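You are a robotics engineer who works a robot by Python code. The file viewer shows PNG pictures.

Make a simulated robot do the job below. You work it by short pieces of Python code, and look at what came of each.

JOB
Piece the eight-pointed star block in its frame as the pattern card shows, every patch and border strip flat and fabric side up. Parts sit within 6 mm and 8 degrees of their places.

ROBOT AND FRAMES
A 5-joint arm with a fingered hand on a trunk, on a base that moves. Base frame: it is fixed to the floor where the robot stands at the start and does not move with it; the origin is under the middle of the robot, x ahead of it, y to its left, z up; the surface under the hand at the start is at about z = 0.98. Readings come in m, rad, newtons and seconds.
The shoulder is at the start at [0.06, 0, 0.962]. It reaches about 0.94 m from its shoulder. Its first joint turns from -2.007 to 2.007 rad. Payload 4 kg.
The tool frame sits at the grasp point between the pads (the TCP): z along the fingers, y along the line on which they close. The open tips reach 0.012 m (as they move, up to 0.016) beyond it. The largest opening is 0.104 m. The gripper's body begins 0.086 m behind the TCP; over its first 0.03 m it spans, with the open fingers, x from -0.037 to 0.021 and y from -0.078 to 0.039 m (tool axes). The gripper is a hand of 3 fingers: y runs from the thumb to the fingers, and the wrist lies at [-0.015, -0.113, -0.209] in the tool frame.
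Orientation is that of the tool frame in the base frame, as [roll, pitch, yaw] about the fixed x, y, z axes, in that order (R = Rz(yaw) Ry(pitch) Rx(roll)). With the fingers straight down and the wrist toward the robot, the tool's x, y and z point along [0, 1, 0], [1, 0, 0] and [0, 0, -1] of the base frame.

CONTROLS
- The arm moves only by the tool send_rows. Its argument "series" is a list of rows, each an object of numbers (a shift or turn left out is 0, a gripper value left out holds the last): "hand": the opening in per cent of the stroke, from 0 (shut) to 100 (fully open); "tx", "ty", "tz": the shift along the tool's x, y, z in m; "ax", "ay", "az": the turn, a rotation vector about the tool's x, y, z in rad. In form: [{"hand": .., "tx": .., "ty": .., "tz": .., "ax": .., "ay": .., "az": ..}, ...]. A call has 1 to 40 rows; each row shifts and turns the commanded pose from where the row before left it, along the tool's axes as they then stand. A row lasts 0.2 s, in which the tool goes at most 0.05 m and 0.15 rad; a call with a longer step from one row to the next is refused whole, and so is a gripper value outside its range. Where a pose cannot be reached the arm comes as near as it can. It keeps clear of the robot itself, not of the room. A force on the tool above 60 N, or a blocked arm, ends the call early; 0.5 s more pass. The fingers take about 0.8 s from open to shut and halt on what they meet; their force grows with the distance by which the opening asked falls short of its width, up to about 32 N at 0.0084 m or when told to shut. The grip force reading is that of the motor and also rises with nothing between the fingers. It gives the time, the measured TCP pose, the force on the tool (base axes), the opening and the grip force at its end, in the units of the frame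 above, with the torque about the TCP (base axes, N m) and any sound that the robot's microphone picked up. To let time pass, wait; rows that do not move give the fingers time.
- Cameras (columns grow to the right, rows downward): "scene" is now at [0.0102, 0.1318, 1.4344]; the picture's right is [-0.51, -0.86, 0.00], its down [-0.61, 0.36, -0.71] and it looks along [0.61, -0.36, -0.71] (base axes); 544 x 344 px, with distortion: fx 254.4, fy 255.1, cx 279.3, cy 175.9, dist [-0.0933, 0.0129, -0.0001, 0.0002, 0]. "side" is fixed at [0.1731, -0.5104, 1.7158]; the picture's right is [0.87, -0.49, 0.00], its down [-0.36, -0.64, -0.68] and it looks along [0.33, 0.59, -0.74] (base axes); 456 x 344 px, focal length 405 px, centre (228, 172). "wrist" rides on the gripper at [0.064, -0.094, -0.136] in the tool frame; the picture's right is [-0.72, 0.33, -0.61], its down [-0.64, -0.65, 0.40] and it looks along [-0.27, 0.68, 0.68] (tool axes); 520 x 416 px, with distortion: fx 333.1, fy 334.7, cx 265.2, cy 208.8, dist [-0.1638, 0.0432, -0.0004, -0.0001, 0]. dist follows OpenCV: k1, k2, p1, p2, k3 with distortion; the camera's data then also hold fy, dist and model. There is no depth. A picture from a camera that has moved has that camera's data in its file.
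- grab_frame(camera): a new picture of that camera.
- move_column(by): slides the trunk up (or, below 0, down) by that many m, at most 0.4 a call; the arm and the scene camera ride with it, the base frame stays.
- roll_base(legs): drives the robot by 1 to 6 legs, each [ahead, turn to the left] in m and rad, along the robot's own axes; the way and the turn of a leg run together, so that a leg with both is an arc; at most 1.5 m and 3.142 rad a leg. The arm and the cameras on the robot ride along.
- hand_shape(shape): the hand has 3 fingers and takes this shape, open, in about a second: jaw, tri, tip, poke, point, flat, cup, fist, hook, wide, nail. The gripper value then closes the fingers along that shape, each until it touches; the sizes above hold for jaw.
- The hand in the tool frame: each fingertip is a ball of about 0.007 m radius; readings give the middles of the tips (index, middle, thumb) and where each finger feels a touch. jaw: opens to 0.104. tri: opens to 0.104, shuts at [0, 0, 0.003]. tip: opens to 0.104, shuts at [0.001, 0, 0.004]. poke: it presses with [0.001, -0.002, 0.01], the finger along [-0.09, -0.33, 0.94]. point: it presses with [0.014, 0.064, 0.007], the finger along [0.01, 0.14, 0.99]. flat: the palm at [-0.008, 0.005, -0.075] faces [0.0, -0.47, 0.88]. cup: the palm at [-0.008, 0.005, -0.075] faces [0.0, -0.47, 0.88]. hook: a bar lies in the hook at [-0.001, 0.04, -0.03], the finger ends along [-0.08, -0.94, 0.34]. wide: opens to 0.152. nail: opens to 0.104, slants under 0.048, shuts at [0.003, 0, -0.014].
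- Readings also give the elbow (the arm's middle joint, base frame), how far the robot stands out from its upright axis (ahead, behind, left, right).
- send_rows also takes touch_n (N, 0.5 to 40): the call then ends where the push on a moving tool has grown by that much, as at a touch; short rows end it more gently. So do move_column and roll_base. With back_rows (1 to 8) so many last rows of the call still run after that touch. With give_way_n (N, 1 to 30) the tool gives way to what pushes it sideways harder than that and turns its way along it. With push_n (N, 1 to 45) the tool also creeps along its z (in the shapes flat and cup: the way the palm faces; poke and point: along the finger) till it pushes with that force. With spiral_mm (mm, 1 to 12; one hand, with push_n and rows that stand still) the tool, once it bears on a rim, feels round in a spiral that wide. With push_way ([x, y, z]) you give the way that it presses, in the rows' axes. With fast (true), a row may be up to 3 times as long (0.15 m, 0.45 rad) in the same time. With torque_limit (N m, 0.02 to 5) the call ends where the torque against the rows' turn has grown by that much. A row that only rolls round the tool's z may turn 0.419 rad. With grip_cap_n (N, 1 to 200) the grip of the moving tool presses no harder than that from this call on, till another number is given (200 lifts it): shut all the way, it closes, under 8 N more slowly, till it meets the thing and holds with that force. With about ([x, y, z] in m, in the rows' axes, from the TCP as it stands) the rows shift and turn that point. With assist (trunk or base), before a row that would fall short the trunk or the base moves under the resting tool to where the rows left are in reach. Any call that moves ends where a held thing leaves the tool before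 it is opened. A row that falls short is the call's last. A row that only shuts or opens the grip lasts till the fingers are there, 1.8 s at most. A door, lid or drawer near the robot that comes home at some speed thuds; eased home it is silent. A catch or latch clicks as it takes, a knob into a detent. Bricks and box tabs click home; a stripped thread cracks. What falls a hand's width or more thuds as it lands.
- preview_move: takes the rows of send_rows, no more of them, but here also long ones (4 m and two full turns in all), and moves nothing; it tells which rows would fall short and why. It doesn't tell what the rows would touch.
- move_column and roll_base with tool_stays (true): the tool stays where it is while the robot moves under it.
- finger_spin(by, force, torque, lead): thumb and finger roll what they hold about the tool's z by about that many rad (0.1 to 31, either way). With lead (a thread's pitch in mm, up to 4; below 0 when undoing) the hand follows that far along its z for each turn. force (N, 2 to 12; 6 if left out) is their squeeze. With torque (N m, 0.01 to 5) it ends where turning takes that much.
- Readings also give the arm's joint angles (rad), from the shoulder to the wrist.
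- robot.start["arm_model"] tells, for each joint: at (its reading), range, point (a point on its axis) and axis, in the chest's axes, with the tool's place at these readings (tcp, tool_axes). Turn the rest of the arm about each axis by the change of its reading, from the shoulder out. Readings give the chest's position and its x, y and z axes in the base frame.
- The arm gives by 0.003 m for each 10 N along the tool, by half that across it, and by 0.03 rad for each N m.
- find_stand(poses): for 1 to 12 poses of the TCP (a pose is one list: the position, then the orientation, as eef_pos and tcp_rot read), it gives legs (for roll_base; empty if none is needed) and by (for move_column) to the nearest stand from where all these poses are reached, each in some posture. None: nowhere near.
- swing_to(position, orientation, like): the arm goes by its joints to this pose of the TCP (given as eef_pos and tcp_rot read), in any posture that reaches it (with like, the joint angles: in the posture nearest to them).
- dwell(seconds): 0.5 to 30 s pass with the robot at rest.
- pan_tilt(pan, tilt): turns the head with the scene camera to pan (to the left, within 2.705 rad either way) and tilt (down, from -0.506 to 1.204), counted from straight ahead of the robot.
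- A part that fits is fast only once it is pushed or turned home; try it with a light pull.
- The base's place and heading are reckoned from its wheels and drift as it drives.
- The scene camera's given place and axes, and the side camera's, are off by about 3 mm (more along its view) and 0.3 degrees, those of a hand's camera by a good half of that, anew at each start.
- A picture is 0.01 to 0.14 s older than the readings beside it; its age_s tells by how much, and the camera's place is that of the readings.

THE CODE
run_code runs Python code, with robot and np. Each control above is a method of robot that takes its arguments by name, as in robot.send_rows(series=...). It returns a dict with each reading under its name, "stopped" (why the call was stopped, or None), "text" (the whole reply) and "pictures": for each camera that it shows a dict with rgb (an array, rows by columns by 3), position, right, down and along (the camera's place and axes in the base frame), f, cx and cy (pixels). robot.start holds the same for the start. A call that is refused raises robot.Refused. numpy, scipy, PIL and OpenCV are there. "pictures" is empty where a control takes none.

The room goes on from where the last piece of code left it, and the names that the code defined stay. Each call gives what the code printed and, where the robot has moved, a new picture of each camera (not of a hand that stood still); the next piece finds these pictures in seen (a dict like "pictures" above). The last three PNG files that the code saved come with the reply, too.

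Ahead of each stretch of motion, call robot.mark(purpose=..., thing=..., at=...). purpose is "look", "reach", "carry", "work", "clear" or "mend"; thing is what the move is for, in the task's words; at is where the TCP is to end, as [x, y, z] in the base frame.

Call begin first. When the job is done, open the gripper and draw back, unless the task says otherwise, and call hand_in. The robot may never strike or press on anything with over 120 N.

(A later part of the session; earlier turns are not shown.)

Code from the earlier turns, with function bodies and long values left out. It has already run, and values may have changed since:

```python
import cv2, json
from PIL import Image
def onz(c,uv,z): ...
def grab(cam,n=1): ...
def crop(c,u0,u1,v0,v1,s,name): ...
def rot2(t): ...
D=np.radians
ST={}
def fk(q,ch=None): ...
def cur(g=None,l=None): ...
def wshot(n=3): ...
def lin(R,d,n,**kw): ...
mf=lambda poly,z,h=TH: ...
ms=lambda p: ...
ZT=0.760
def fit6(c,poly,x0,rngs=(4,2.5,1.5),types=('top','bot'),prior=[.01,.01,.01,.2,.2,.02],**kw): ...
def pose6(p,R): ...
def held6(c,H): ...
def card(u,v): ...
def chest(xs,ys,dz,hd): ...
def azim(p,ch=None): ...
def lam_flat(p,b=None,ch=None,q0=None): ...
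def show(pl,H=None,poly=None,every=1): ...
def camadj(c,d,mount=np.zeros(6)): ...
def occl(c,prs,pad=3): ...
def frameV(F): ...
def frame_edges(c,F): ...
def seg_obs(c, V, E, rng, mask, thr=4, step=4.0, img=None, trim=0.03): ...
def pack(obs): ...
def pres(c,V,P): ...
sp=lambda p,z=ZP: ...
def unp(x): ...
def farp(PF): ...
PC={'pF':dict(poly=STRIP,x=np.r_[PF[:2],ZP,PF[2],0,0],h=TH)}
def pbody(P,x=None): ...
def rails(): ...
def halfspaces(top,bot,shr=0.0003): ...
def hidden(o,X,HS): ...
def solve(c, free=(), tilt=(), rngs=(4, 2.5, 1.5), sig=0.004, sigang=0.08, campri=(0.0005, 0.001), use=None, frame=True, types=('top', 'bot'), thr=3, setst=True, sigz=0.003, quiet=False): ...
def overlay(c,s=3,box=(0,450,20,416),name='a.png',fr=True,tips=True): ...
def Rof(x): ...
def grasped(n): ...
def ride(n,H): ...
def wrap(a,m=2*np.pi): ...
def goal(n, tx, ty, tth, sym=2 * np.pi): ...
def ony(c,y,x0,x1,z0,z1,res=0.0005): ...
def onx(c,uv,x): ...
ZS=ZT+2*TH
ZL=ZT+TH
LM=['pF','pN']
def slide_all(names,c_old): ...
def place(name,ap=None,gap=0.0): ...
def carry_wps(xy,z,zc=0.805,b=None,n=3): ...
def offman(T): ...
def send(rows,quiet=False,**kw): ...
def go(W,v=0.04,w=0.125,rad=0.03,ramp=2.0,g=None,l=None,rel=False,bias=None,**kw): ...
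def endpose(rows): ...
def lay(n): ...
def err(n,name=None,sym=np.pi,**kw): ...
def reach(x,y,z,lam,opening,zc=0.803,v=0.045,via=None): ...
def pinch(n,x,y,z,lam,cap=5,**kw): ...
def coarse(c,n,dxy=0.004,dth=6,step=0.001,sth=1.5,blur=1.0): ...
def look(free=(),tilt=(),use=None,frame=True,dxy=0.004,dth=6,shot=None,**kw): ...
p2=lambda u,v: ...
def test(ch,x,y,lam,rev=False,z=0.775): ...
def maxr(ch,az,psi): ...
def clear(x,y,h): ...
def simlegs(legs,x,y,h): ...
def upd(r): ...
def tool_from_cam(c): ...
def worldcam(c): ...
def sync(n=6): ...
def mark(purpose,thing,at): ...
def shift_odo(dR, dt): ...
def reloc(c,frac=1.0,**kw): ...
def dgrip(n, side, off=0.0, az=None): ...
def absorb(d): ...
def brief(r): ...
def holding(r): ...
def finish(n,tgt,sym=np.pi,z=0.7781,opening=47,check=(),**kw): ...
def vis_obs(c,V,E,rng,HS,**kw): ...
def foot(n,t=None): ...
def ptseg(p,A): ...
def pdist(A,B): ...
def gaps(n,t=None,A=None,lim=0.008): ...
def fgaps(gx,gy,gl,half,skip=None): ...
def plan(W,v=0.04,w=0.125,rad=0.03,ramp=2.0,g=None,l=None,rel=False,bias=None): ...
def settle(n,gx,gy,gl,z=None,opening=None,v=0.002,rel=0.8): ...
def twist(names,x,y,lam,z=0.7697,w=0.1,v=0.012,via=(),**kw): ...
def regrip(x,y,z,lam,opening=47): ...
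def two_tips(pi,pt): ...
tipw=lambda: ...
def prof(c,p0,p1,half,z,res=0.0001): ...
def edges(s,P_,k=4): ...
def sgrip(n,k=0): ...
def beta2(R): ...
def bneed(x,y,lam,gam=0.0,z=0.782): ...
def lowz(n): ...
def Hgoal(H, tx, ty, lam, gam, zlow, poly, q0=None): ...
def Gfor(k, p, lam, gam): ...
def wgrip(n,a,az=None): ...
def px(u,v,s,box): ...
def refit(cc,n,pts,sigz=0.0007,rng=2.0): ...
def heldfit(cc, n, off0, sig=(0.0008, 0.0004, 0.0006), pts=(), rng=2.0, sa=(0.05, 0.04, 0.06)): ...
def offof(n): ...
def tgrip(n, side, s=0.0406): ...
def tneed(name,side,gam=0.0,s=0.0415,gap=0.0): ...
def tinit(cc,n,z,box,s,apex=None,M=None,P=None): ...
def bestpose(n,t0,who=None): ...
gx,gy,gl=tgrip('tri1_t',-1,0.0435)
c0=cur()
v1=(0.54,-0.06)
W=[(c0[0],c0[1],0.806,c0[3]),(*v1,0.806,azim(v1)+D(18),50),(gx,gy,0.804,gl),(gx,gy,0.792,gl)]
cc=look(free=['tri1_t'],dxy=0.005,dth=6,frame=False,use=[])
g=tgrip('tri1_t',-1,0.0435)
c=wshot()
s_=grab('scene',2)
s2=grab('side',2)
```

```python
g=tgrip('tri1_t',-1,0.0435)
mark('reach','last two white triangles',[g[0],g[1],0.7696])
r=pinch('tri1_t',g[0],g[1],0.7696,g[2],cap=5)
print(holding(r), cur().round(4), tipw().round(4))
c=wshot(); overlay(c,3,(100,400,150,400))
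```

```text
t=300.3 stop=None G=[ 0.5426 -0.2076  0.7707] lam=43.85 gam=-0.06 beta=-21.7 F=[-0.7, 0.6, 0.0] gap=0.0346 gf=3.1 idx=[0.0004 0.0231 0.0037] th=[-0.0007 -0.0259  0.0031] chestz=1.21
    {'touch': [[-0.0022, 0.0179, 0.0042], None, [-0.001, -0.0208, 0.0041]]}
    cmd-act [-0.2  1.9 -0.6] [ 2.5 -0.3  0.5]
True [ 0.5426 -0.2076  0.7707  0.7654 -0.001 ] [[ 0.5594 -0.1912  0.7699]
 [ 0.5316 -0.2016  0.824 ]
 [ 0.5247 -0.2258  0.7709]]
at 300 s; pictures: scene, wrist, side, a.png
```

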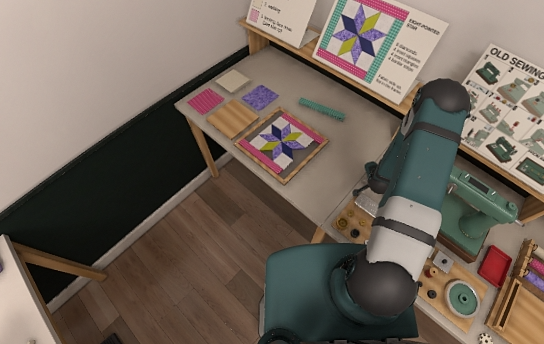

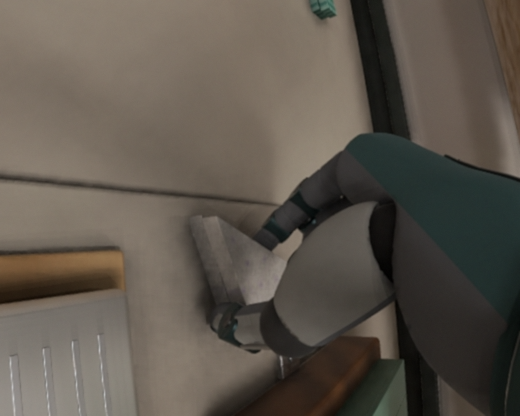

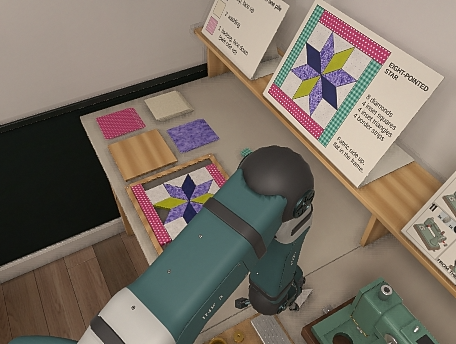

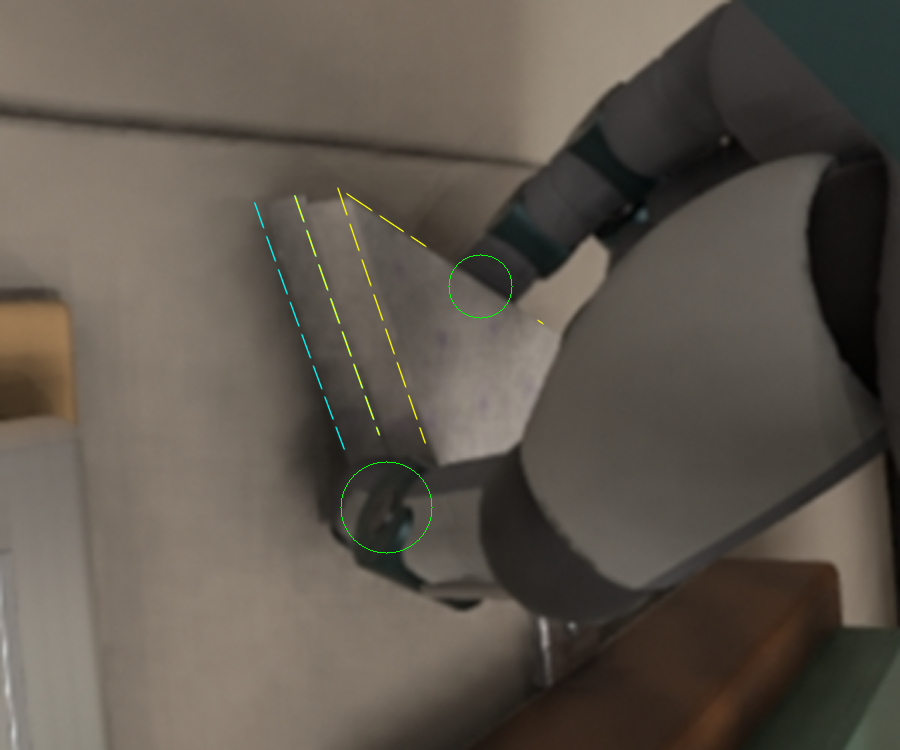

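```python
XY=(0.48,-0.05)
mark('carry','last two white triangles',[XY[0],XY[1],0.7697])
Ht=grasped('tri1_t'); Hl=grasped('tri1_l')
c0=cur()
r=go([(c0[0]-0.001,c0[1]+0.003,0.776,lam_flat((c0[0]-0.001,c0[1]+0.003)))],v=0.012,ramp=1.5,rel=True)
ride('tri1_t',Ht); ride('tri1_l',Hl)
c=wshot(); overlay(c,3,(100,400,150,400)); crop(c,100,400,150,400,3,'b.png')
```

```text
t=301.2 stop=None G=[ 0.5425 -0.2037  0.7767] lam=44.34 gam=0.06 beta=-21.8 F=[0.6, 1.1, -0.1] gap=0.0339 gf=4.1 idx=[0.0004 0.0231 0.0037] th=[-0.0007 -0.0259  0.0031] chestz=1.21
    {'touch': [[-0.0007, 0.017, 0.0039], None, [-0.0012, -0.0199, 0.0049]]}
    cmd-act [-0.9  0.7 -0.8] [ 1.4  1.4 -1. ]
at 301 s; pictures: scene, wrist, side, a.png, b.png
```

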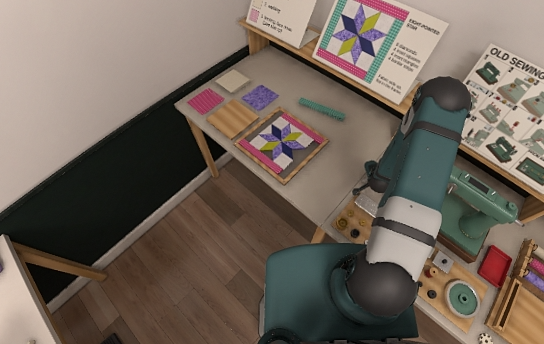

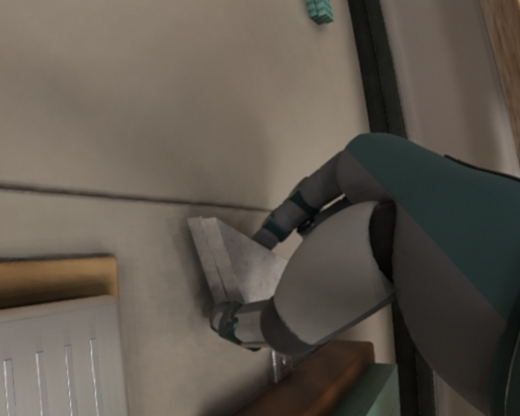

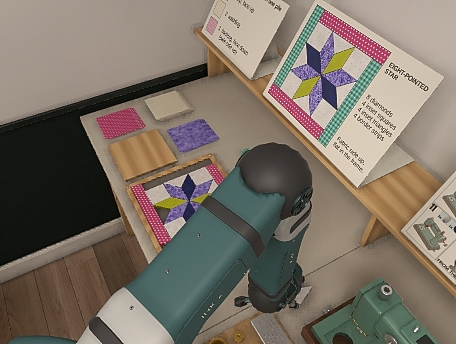

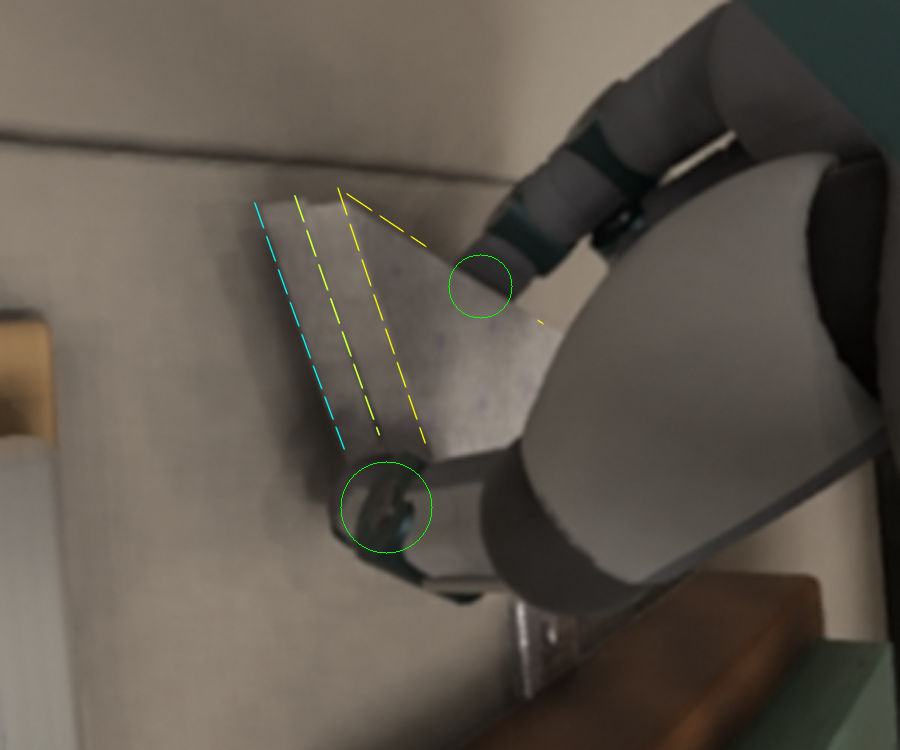

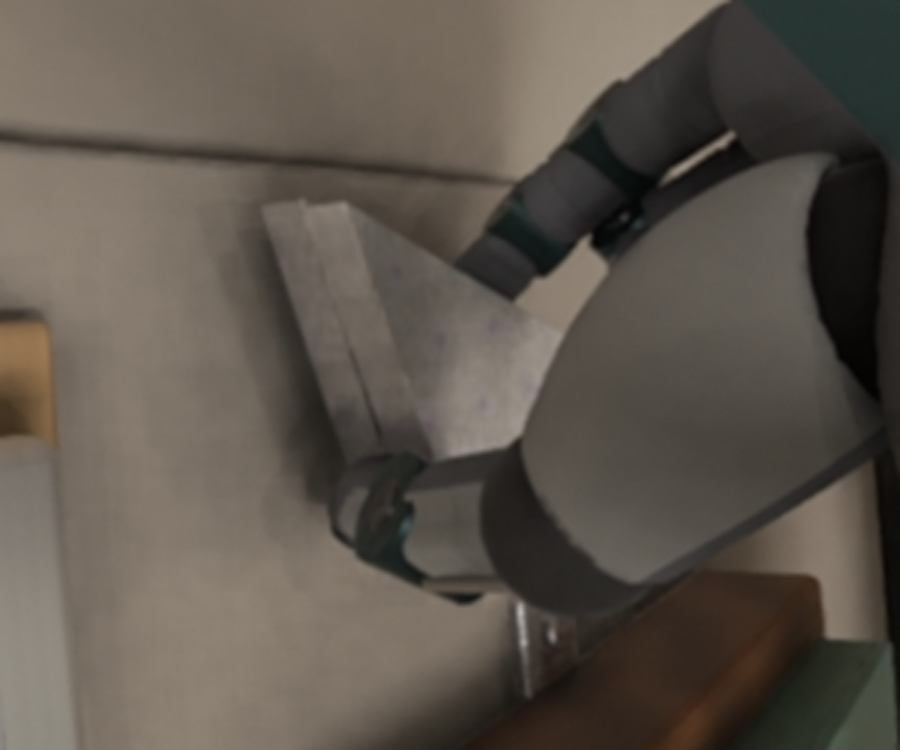

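```python
W=carry_wps(XY,0.7706,zc=0.7775,n=3)
r=go(W[1:],v=0.028,rad=0.012)
ride('tri1_t',Ht); ride('tri1_l',Hl)
print(PC['tri1_t']['x'].round(4))
c=wshot(); overlay(c,3,(100,400,150,400)); crop(c,100,400,150,400,3,'b.png')
```

```text
t=303.4 stop=None G=[ 0.4818 -0.0508  0.7707] lam=64.07 gam=-0.26 beta=-21.9 F=[0.1, 0.4, 1.5] gap=0.0321 gf=5.1 idx=[0.     0.0217 0.0033] th=[-0.0007 -0.0259  0.0031] chestz=1.2101
    {'touch': [[-0.0016, 0.0174, 0.0048], None, [-0.0016, -0.0204, 0.0048]]}
    cmd-act [-1.6  2.   0.3] [ 5.1 -0.1 -1.5]
[ 4.8130e-01 -4.7000e-02  7.7800e-01 -1.6285e+00 -4.5000e-03 -1.1000e-03]
at 303 s; pictures: scene, wrist, side, a.png, b.png
```

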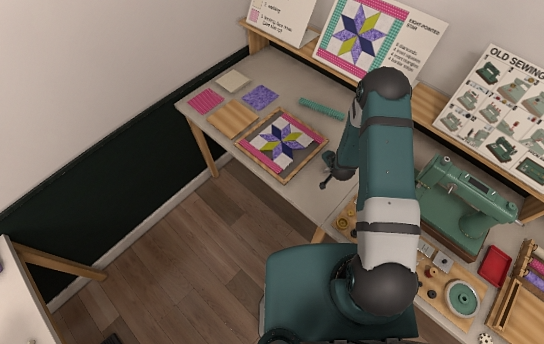

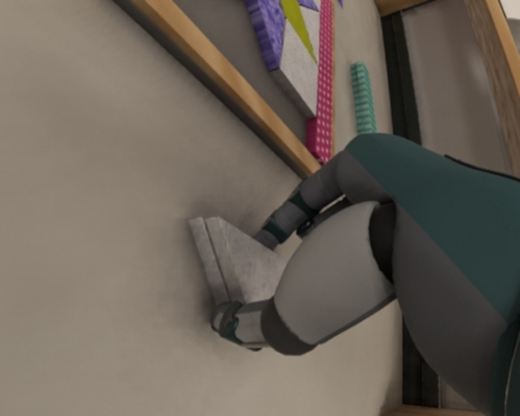

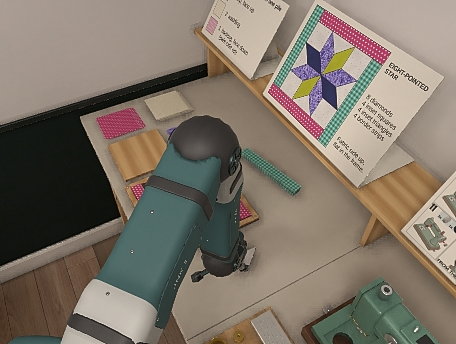

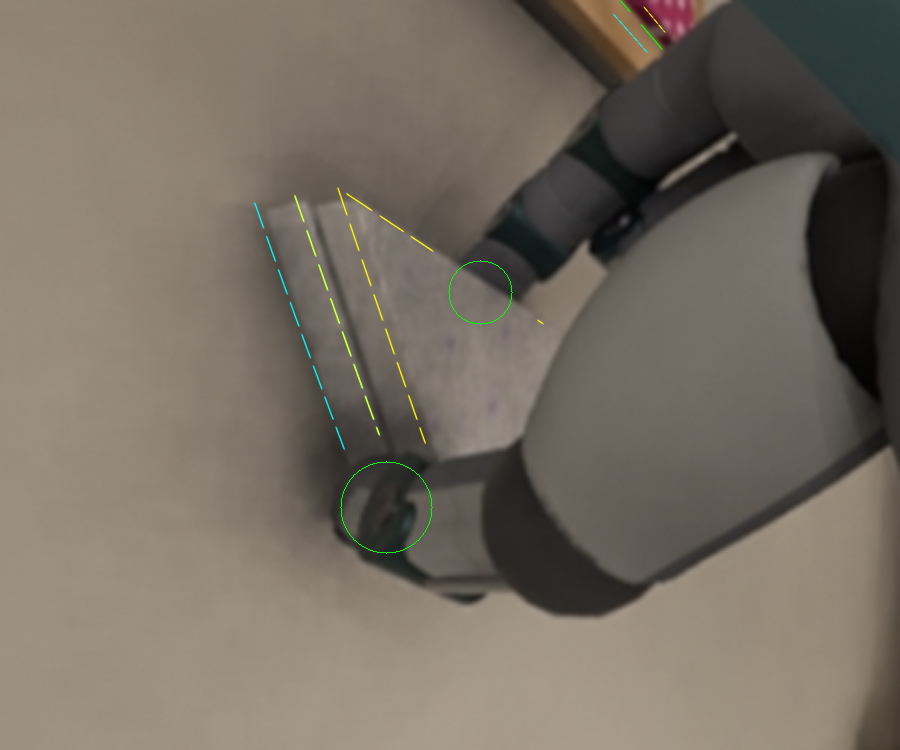

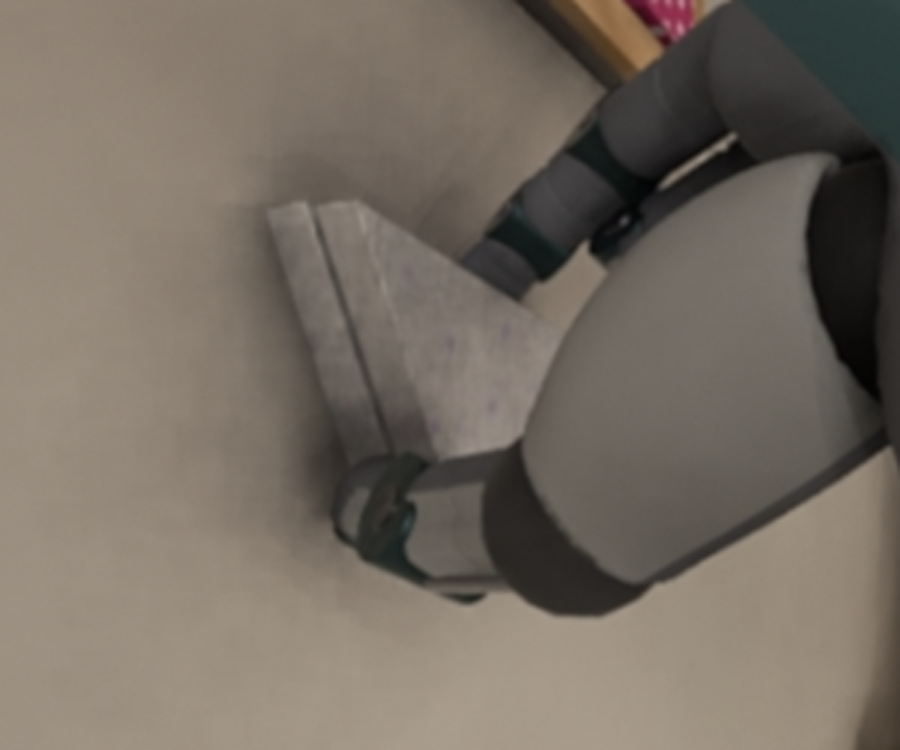

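```python
c0=cur(); az=azim(c0[:2]); print(np.degrees(az))
lam=az+D(44)
mark('work','turn the white triangles on the table',[c0[0],c0[1],0.770])
r=twist(['tri1_t','tri1_l'],c0[0],c0[1],lam,z=0.7702,grip_cap_n=1.5)
for n in('tri1_t','tri1_l'): PC[n]['x'][4:]=0
PC['tri1_t']['x'][2]=ZS; PC['tri1_l']['x'][2]=ZL
print(PC['tri1_t']['x'].round(4), np.degrees(PC['tri1_t']['x'][3]-az))
c=wshot(); overlay(c,3,(100,400,150,400)); crop(c,100,400,150,400,3,'b.png')
```

```text
36.63605535163645
t=305.2 stop=None G=[ 0.4816 -0.0506  0.7695] lam=80.78 gam=-0.05 beta=-41.9 F=[0.9, -0.2, 0.0] gap=0.0297 gf=1.4 idx=[-0.0005  0.0228  0.0043] th=[-0.0007 -0.0259  0.0031] chestz=1.21
    {'touch': [[-0.0019, 0.0173, 0.0059], None, [-0.0022, -0.0202, 0.0046]]}
    cmd-act [-0.5  1.4  1.1] [ 4.1  4.1 -3.3]
[ 0.48   -0.0471  0.778  -1.3369  0.      0.    ] -113.23438924118996
at 305 s; pictures: scene, wrist, side, a.png, b.png
```

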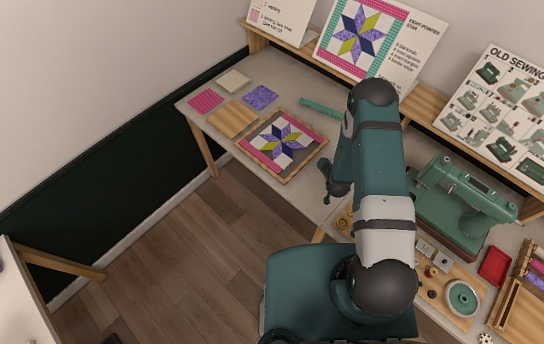

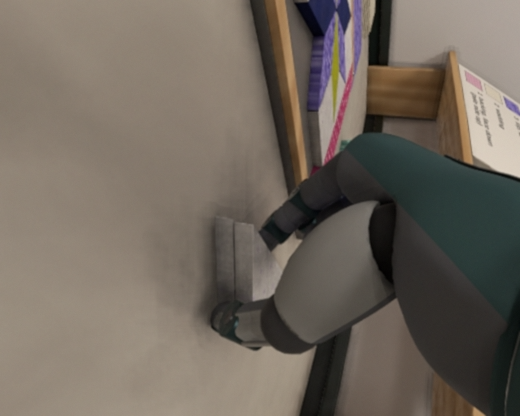

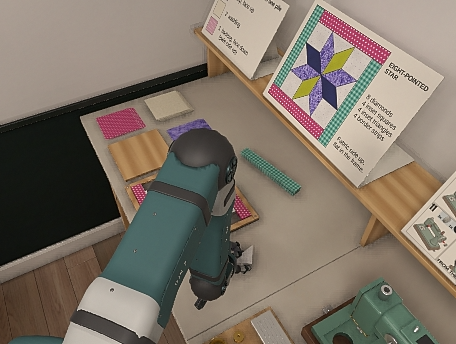

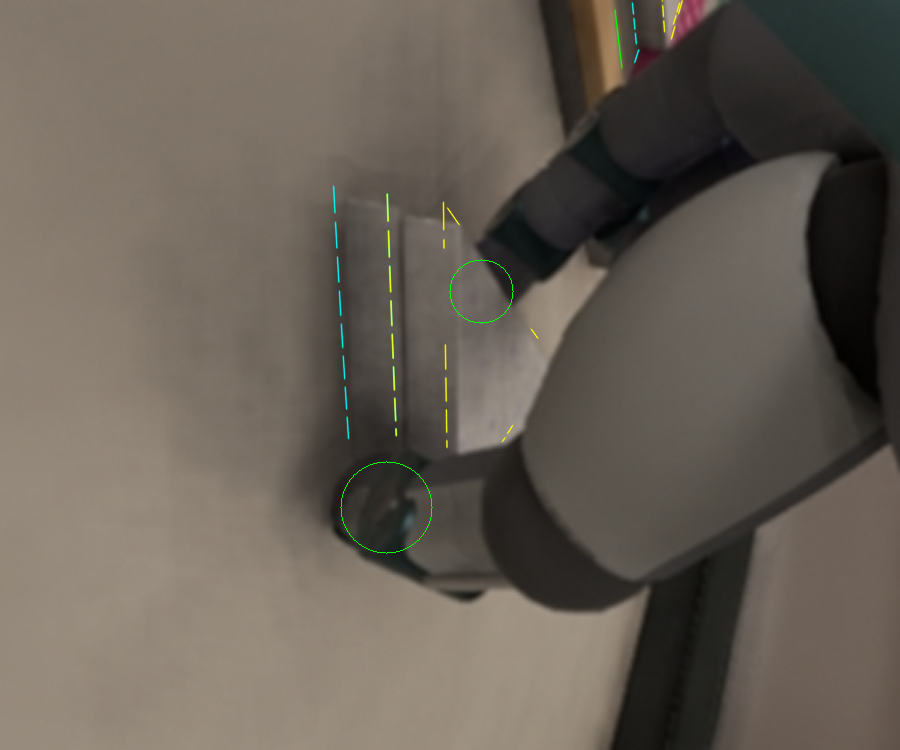

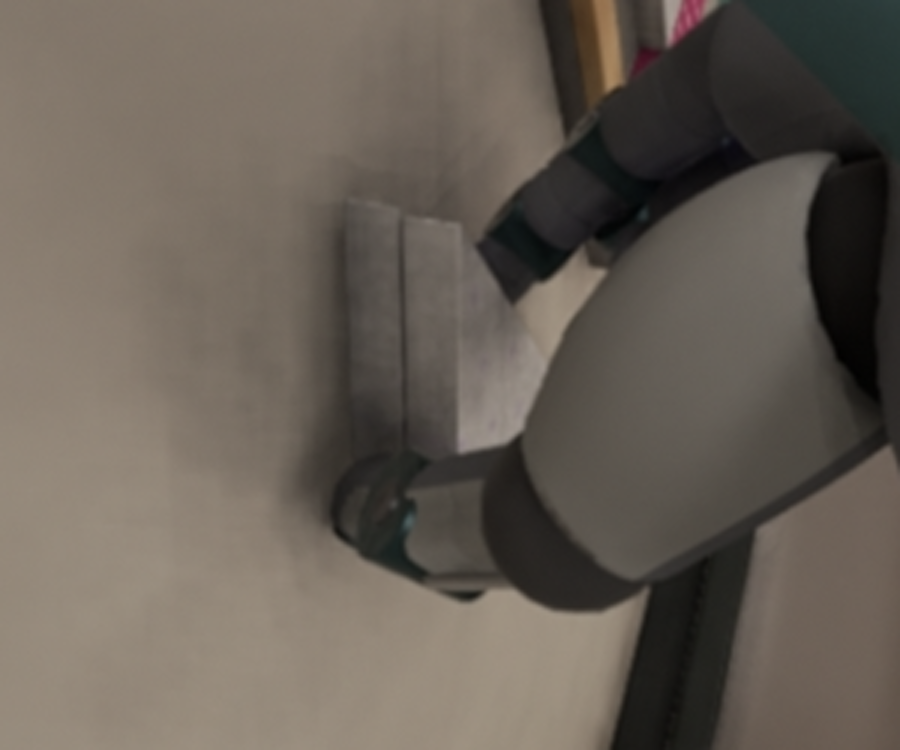

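```python
box=(100,400,150,400)
for uv,z in [((461,224),ZS),((402,212),ZL),((348,199),ZT),((457,450),ZS),((404,440),ZL),((351,440),ZT),((548,360),ZS),((520,312),ZS)]:
    print(uv,onz(c,[px(*uv,3,box)],z)[0].round(4))
print('model',foot('tri1_t').round(4))
print(tipw().round(4))
```

```text
(461, 224) [ 0.4455 -0.0408  0.778 ]
(402, 212) [ 0.4434 -0.0417  0.769 ]
(348, 199) [ 0.4423 -0.0416  0.76  ]
(457, 450) [ 0.4779 -0.0636  0.778 ]
(404, 440) [ 0.4767 -0.0644  0.769 ]
(351, 440) [ 0.4766 -0.0667  0.76  ]
(548, 360) [ 0.5133 -0.0262  0.778 ]
(520, 312) [ 0.4854 -0.0316  0.778 ]
model [[ 0.4864 -0.0739]
 [ 0.5169 -0.0242]
 [ 0.4367 -0.0433]]
[[ 0.4865 -0.0279  0.7688]
 [ 0.4523 -0.0483  0.8156]
 [ 0.4781 -0.0759  0.7699]]
at 305 s; pictures: none, as the robot has not moved
```

```python
dr=lambda t:np.array([np.cos(t),np.sin(t)])
def setM(n,M,a): x=PC[n]['x']; x[3]=a; x[:2]=np.array(M)+0.01374*dr(a)-0.04122*dr(a-np.pi/2)
setM('tri1_t',(0.4445,-0.0412),D(-78.3)); setM('tri1_l',(0.4430,-0.0417),D(-78.8))
def pf2w(x,u,v): return x[:2]+u*dr(x[3]-np.pi/2)+(v-0.01374)*dr(x[3])
def pushsim(x,u0,dist,cc=0.025,ang=D(14),dlam=0.0,rb=0.0063,n=60):
    # sticking one-finger push on the hypotenuse near M; returns finger path and final pose
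    x=x.copy(); u=u0; path=[pf2w(x,u,-rb)]
    for i in range(n):
        r_=np.array([u,-0.01374]); J=np.array([-r_[1],r_[0]]); A=np.eye(2)+np.outer(J,J)/cc**2
        vp=np.array([np.sin(ang),np.cos(ang)])*dist/n; v=np.linalg.solve(A,vp); w=J@v/cc**2
        x[:2]+=rot2(x[3]-np.pi/2)@v; x[3]+=w; u-=rb*(w-dlam/n); path.append(pf2w(x,u,-rb))
    return np.array(path),x,u
mark('work','turn the white triangles on the table',[0.478,-0.075,0.770])
r=send([{'hand':38}])
print(ST['tips'],tipw().round(4))
x=PC['tri1_l']['x'].copy(); x[:2]=(x[:2]+PC['tri1_t']['x'][:2])/2
path,xe,ue=pushsim(x,0.034,0.034,dlam=D(-20))
print(path[::15].round(4),xe[:2].round(4),np.degrees(xe[3]-azim(xe[:2])),ue)
c0=cur(); gi=ST['tips'][0].copy()
p0=pf2w(x,0.034,-0.010)
W=[(*p0,0.7697,c0[3]-D(4))]+[(*path[k],0.7697,c0[3]-D(4)-D(20)*k/60) for k in(10,22,35,48,60)]
pl=plan(W,v=0.012,w=0.1,rad=0.004,ramp=1.5,g=gi,rel=True)
for q in pl['Q']:
    t,R=fk(q); print((t+ST['tips'][[0,2]]@R.T).round(4).ravel())
```

```text
t=306.5 stop=None G=[ 0.4814 -0.0511  0.7691] lam=80.60 gam=-0.03 beta=-41.7 F=[-0.3, 0.4, -0.5] gap=0.04 gf=0.0 idx=[-0.0007  0.0271  0.0041] th=[ 0.0003 -0.028   0.0031] chestz=1.21
    {'mean force': [-0.13, -0.06, 0.18]}
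    cmd-act [-0.3  1.9  1.5] [ 3.3  1.  -0.1]
[[-0.0007  0.0271  0.0041]
 [-0.0092 -0.0033 -0.0479]
 [ 0.0003 -0.028   0.0031]] [[ 0.4871 -0.0242  0.7687]
 [ 0.4543 -0.0495  0.8132]
 [ 0.4767 -0.0783  0.7688]]
[[ 0.4496 -0.0337]
 [ 0.4504 -0.042 ]
 [ 0.4525 -0.0501]
 [ 0.4558 -0.0578]
 [ 0.4603 -0.0648]] [ 0.4938 -0.0577] -77.3331704562792 0.027772988019584152
[ 0.4837 -0.0247  0.7688  0.473  -0.0788  0.7689]
[ 0.4735 -0.0263  0.769   0.4618 -0.0801  0.7692]
[ 0.4632 -0.0278  0.7693  0.4505 -0.0815  0.7696]
[ 0.453  -0.0294  0.7696  0.4393 -0.0828  0.7699]
[ 0.4498 -0.0373  0.7697  0.4332 -0.0899  0.7701]
[ 0.4509 -0.0443  0.7697  0.431  -0.0957  0.7701]
[ 0.4528 -0.0506  0.7697  0.4294 -0.1005  0.7702]
[ 0.4554 -0.0569  0.7697  0.4286 -0.105   0.7703]
[ 0.459  -0.0629  0.7697  0.4288 -0.109   0.7704]
[ 0.4603 -0.0648  0.7697  0.429  -0.1102  0.7704]
at 306 s; pictures: scene, wrist, side
```

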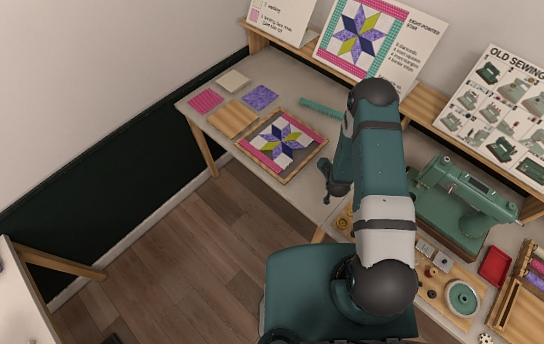

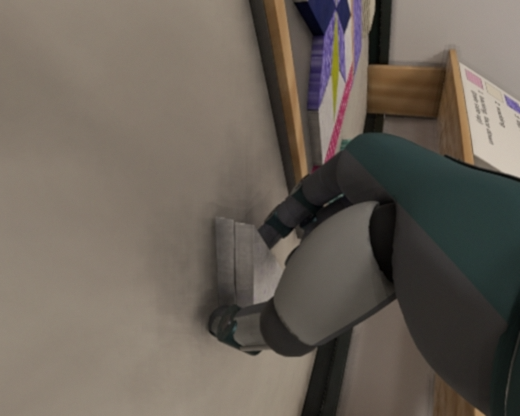

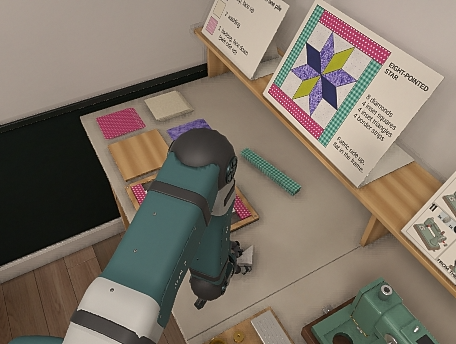

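```python
pl=plan(W,v=0.008,w=0.1,rad=0.004,ramp=1.5,g=gi,rel=True)
r=send(pl['rows'])
for n in('tri1_t','tri1_l'): PC[n]['x'][[0,1,3]]=xe[[0,1,3]]
print(tipw().round(4))
c=wshot(); box=(100,400,150,400); overlay(c,3,box); crop(c,*box,3,'b.png')
```

```text
t=309.4 stop=None G=[ 0.446  -0.0867  0.7704] lam=56.59 gam=-0.06 beta=-16.5 F=[-1.2, 0.6, -0.2] gap=0.0405 gf=0.0 idx=[-0.0007  0.0271  0.0041] th=[ 0.0003 -0.028   0.0031] chestz=1.21
    cmd-act [-1.7  0.9  1.1] [3.5 1.4 0.2]
[[ 0.462  -0.0643  0.7695]
 [ 0.4398 -0.0859  0.8219]
 [ 0.4306 -0.1096  0.7703]]
at 309 s; pictures: scene, wrist, side, a.png, b.png
```

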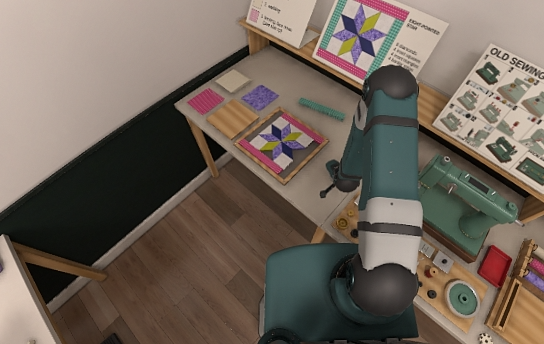

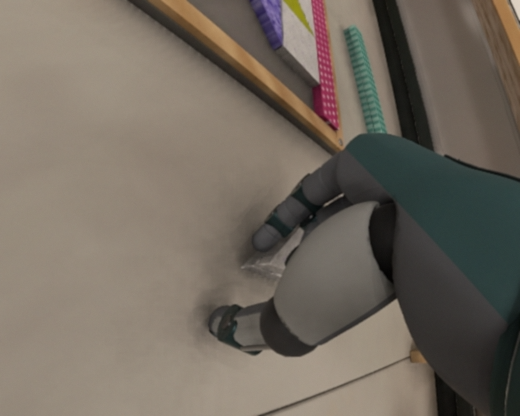

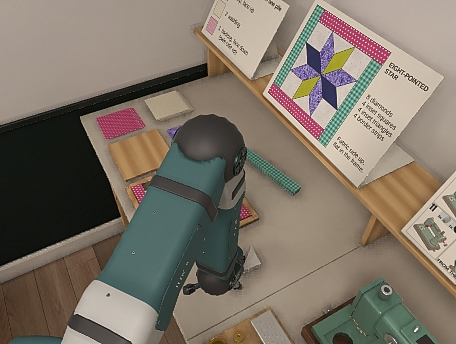

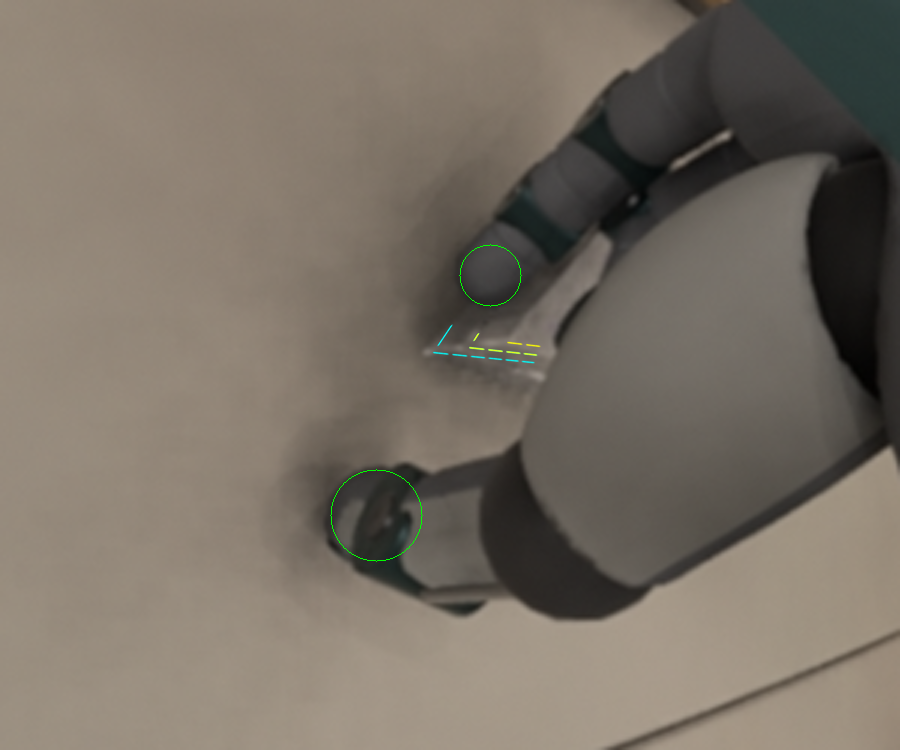

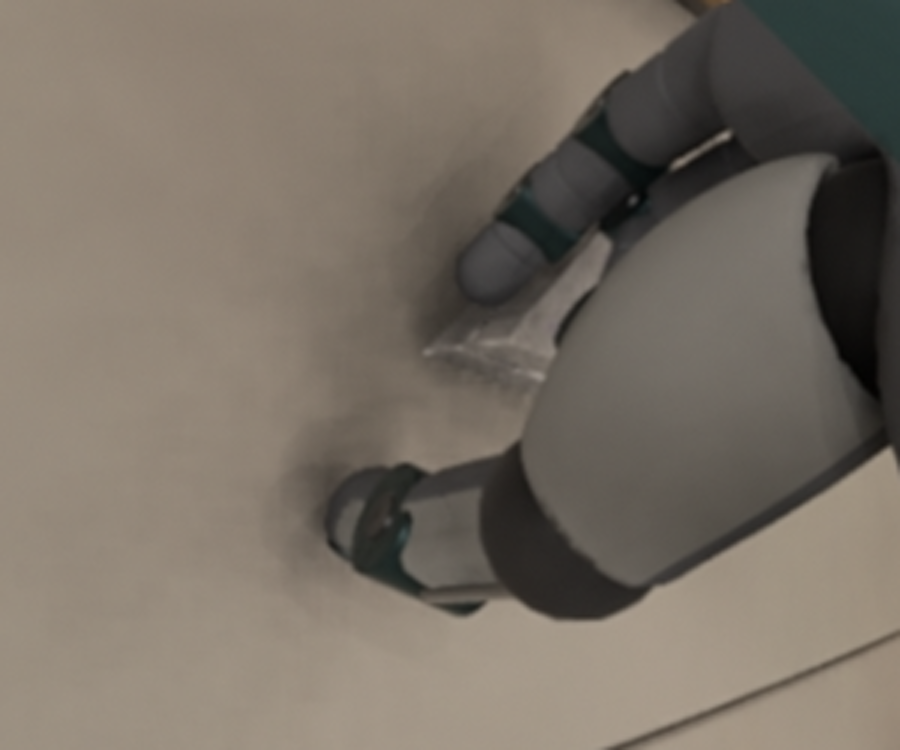

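```python
box=(225,325,215,295); crop(c,*box,10,'a.png')
box3=(100,400,150,400)
for uv,z in [((423,353),ZT),((540,390),ZT),((503,340),ZS),((552,352),ZS),((598,232),ZS),((535,298),ZS),((470,345),ZL),((541,377),ZL)]:
    print(uv,onz(c,[px(*uv,3,box3)],z)[0].round(4))
s2=grab('side',4)
crop(s2,215,285,225,295,12,'b.png')
print(foot('tri1_t').round(4))
```

```text
(423, 353) [ 0.4531 -0.0796  0.76  ]
(540, 390) [ 0.4917 -0.0833  0.76  ]
(503, 340) [ 0.4547 -0.0788  0.778 ]
(552, 352) [ 0.4704 -0.0792  0.778 ]
(598, 232) [ 0.4893 -0.0511  0.778 ]
(535, 298) [ 0.4651 -0.0694  0.778 ]
(470, 345) [ 0.4563 -0.0786  0.769 ]
(541, 377) [ 0.4793 -0.0824  0.769 ]
[[ 0.5142 -0.0762]
 [ 0.5113 -0.0179]
 [ 0.456  -0.079 ]]
at 309 s; pictures: a.png, b.png
```

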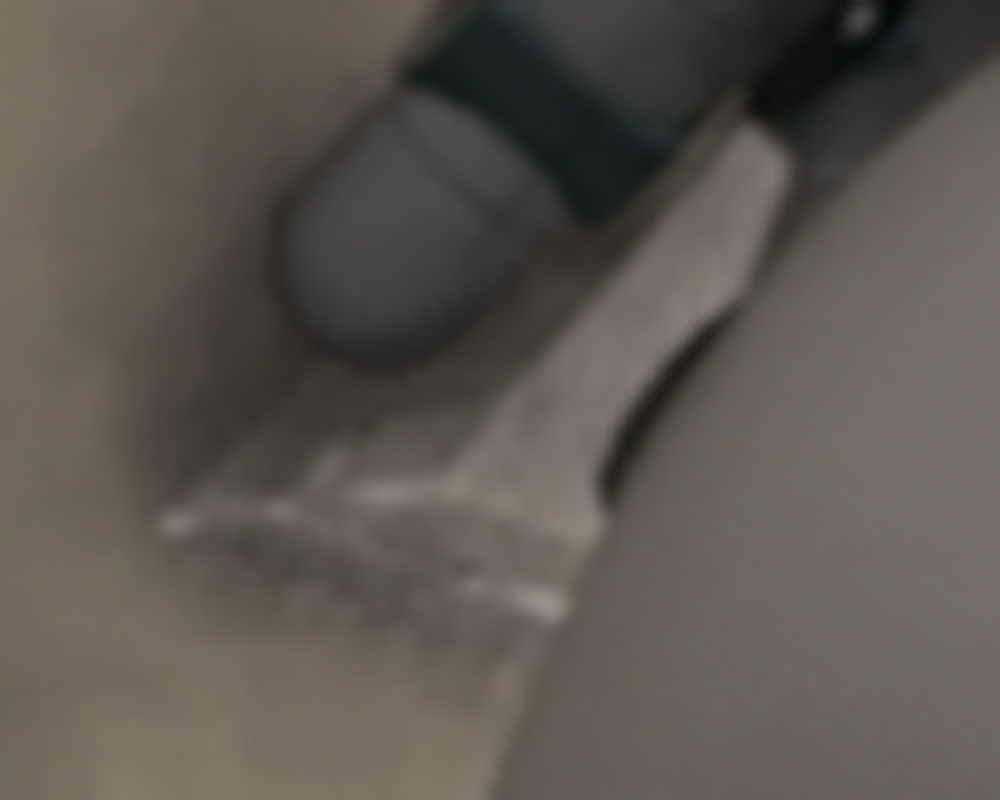

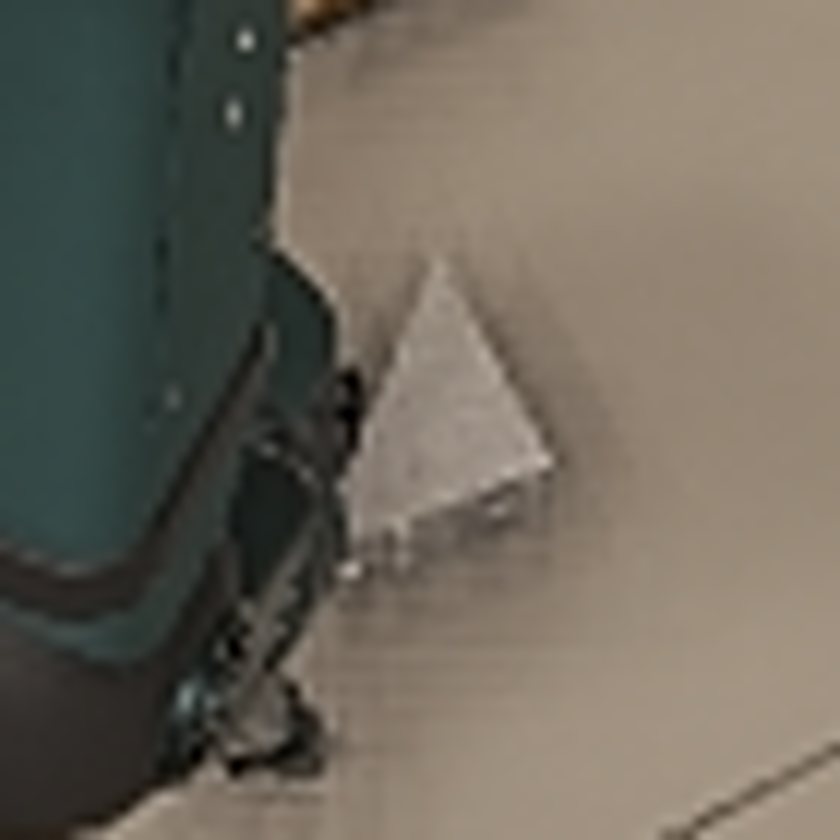

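```python
bs=(215,285,225,295)
for uv in [(438,255),(554,462),(365,533),(350,470)]:
    print(uv,onz(s2,[px(*uv,12,bs)],ZS)[0].round(4))
bw=(225,325,215,295)
for uv,z in [((455,483),ZS),((745,118),ZS),((600,300),ZS),((597,535),ZS),((300,515),ZL),((565,615),ZL),((160,530),ZT),((520,675),ZT),((280,410),ZT)]:
    print(uv,onz(c,[px(*uv,10,bw)],z)[0].round(4))
```

```text
(438, 255) [ 0.5143 -0.0258  0.778 ]
(554, 462) [ 0.5091 -0.0827  0.778 ]
(365, 533) [ 0.4645 -0.0775  0.778 ]
(350, 470) [ 0.4694 -0.0628  0.778 ]
(455, 483) [ 0.4572 -0.0784  0.778 ]
(745, 118) [ 0.4894 -0.0507  0.778 ]
(600, 300) [ 0.472  -0.0657  0.778 ]
(597, 535) [ 0.471  -0.0798  0.778 ]
(300, 515) [ 0.4547 -0.0796  0.769 ]
(565, 615) [ 0.4805 -0.0828  0.769 ]
(160, 530) [ 0.453  -0.0797  0.76  ]
(520, 675) [ 0.4881 -0.0851  0.76  ]
(280, 410) [ 0.4638 -0.0712  0.76  ]
at 309 s; pictures: none, as the robot has not moved
```

```python
x_start=x.copy()
from scipy.optimize import brentq
cc_=brentq(lambda k: np.degrees(pushsim(x_start,0.0335,0.0355,cc=k,dlam=D(-20))[1][3])+50.3,0.015,0.06); print('c',cc_, pushsim(x_start,0.0335,0.0355,cc=cc_,dlam=D(-20))[1:])
setM('tri1_t',(0.4555,-0.0790),D(-49.8)); setM('tri1_l',(0.4542,-0.0797),D(-51.5))
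x=PC['tri1_t']['x'].copy(); ti=tipw()[0]
u0=(ti[:2]-x[:2])@dr(x[3]-np.pi/2); print('u0',u0,'v',(ti[:2]-x[:2])@dr(x[3])+0.01374)
def relafter(d):
    path,xe,ue=pushsim(x,u0,d,cc=cc_,dlam=D(-22)); PC['tmp']=dict(PC['tL']); PC['tmp']['x']=xe; g=tgrip('tmp',1,0.042); del PC['tmp']; return np.degrees(g[2]-azim(g[:2]))
def relafter2(d):
    path,xe,ue=pushsim(x,u0,d,cc=cc_,dlam=D(-22)); return np.degrees(xe[3]-azim(xe[:2]))
d=brentq(lambda d: relafter2(d)+63.3,0.005,0.05); print(d,relafter(d))
path,xe,ue=pushsim(x,u0,d,cc=cc_,dlam=D(-22)); path=path-path[0]+ti[:2]; print(xe.round(4),ue)
c0=cur()
W=[(*path[k],0.7695,c0[3]-D(22)*k/60) for k in(12,24,36,48,60)]
r=go(W,v=0.008,w=0.1,rad=0.004,ramp=1.5,g=gi,rel=1.0)
for n in('tri1_t','tri1_l'): PC[n]['x'][[0,1,3]]=xe[[0,1,3]]
print(tipw().round(4),path[-1])
c=wshot(); box=(150,400,150,400); overlay(c,4,box); s2=grab('side',4); crop(s2,215,285,225,295,12,'b.png')
```

```text
c 0.03507674448295503 (array([ 0.49347564, -0.06451052,  0.769     , -0.87790061,  0.        ,
        0.        ]), np.float64(0.0281671464705364))
u0 0.026735570402077972 v -0.007070074093161375
0.02505469754268455 -40.68662629285551
[ 0.5072 -0.0743  0.778  -0.5335  0.      0.    ] 0.022201492432718847
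t=311.2 stop=None G=[ 0.4538 -0.0967  0.7711] lam=34.63 gam=-0.20 beta=-1.8 F=[-0.9, -0.3, 0.5] gap=0.0405 gf=0.1 idx=[-0.0007  0.0271  0.0041] th=[ 0.0003 -0.028   0.0031] chestz=1.21
    cmd-act [-0.4 -0.   0.5] [ 5.5 -1.6 -0.6]
[[ 0.4768 -0.0817  0.77  ]
 [ 0.4559 -0.1044  0.8223]
 [ 0.4309 -0.1121  0.7711]] [ 0.47813215 -0.08263211]
at 311 s; pictures: scene, wrist, side, a.png, b.png
```

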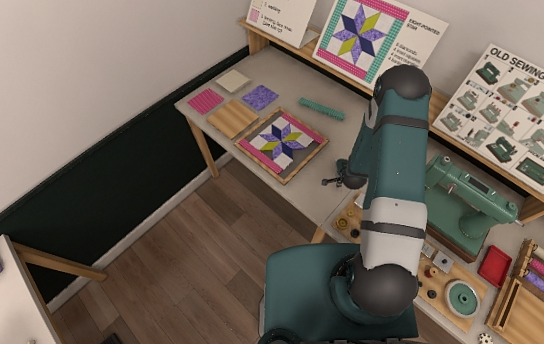

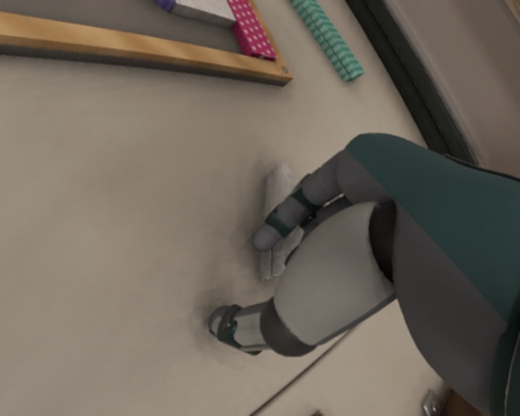

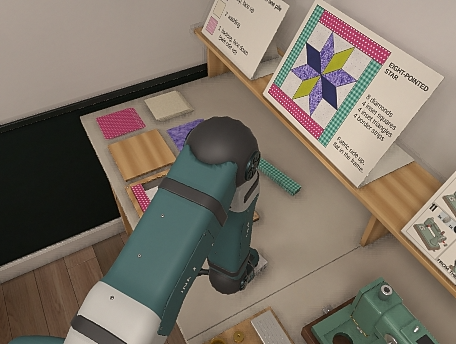

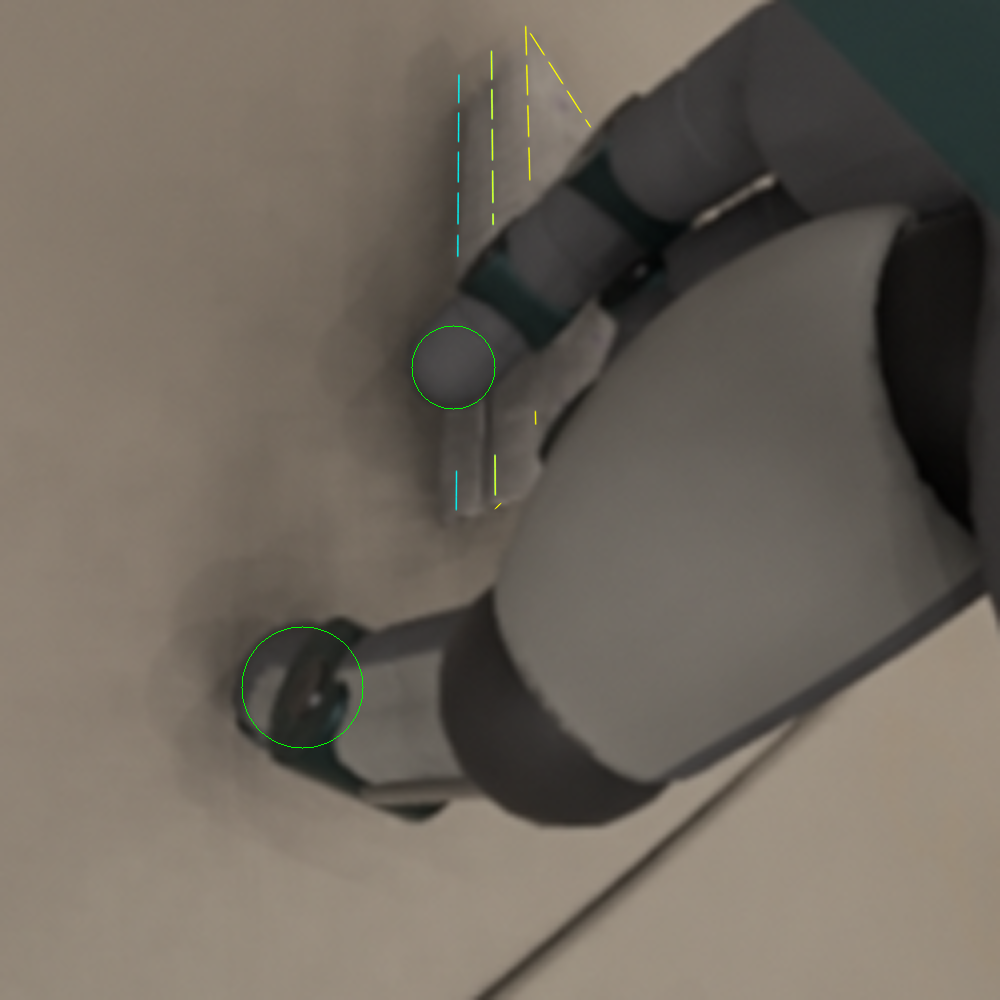

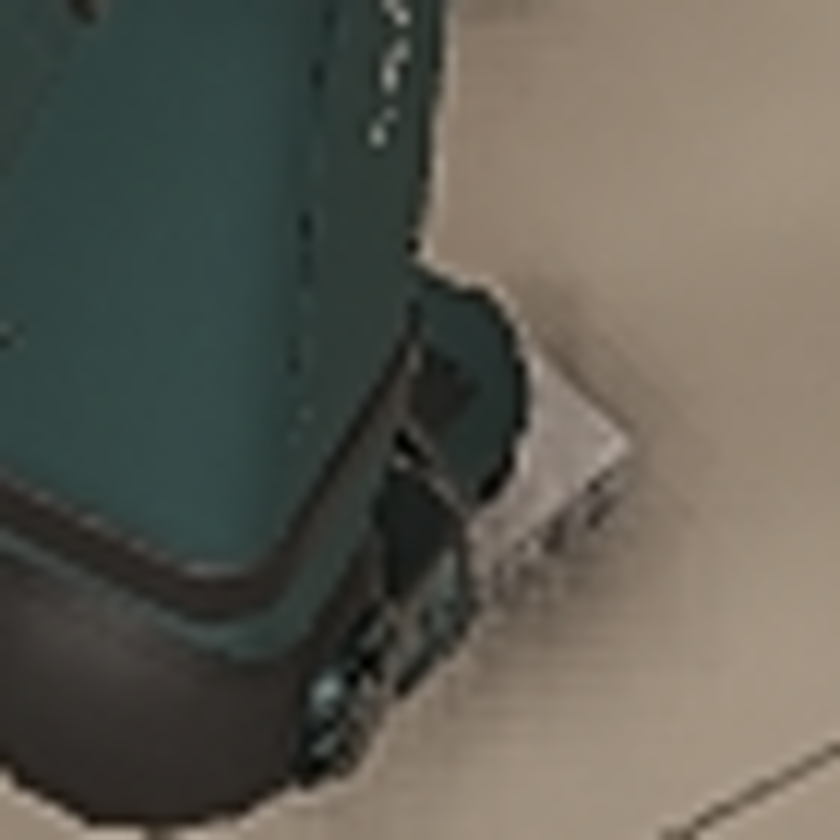

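```python
bw=(240,320,150,290)
im=cv2.resize(c['rgb'][bw[2]:bw[3],bw[0]:bw[1]],None,fx=8,fy=8,interpolation=cv2.INTER_CUBIC).astype(float)
im=np.clip((im-60)*2.6,0,255).astype(np.uint8); Image.fromarray(im).save('a.png')
for uv in [(630,442),(538,345),(480,567)]:
    print(uv,onz(s2,[px(*uv,12,bs)],ZS)[0].round(4))
```

```text
(630, 442) [ 0.5262 -0.0866  0.778 ]
(538, 345) [ 0.5216 -0.0564  0.778 ]
(480, 567) [ 0.4818 -0.0964  0.778 ]
at 311 s; pictures: a.png
```

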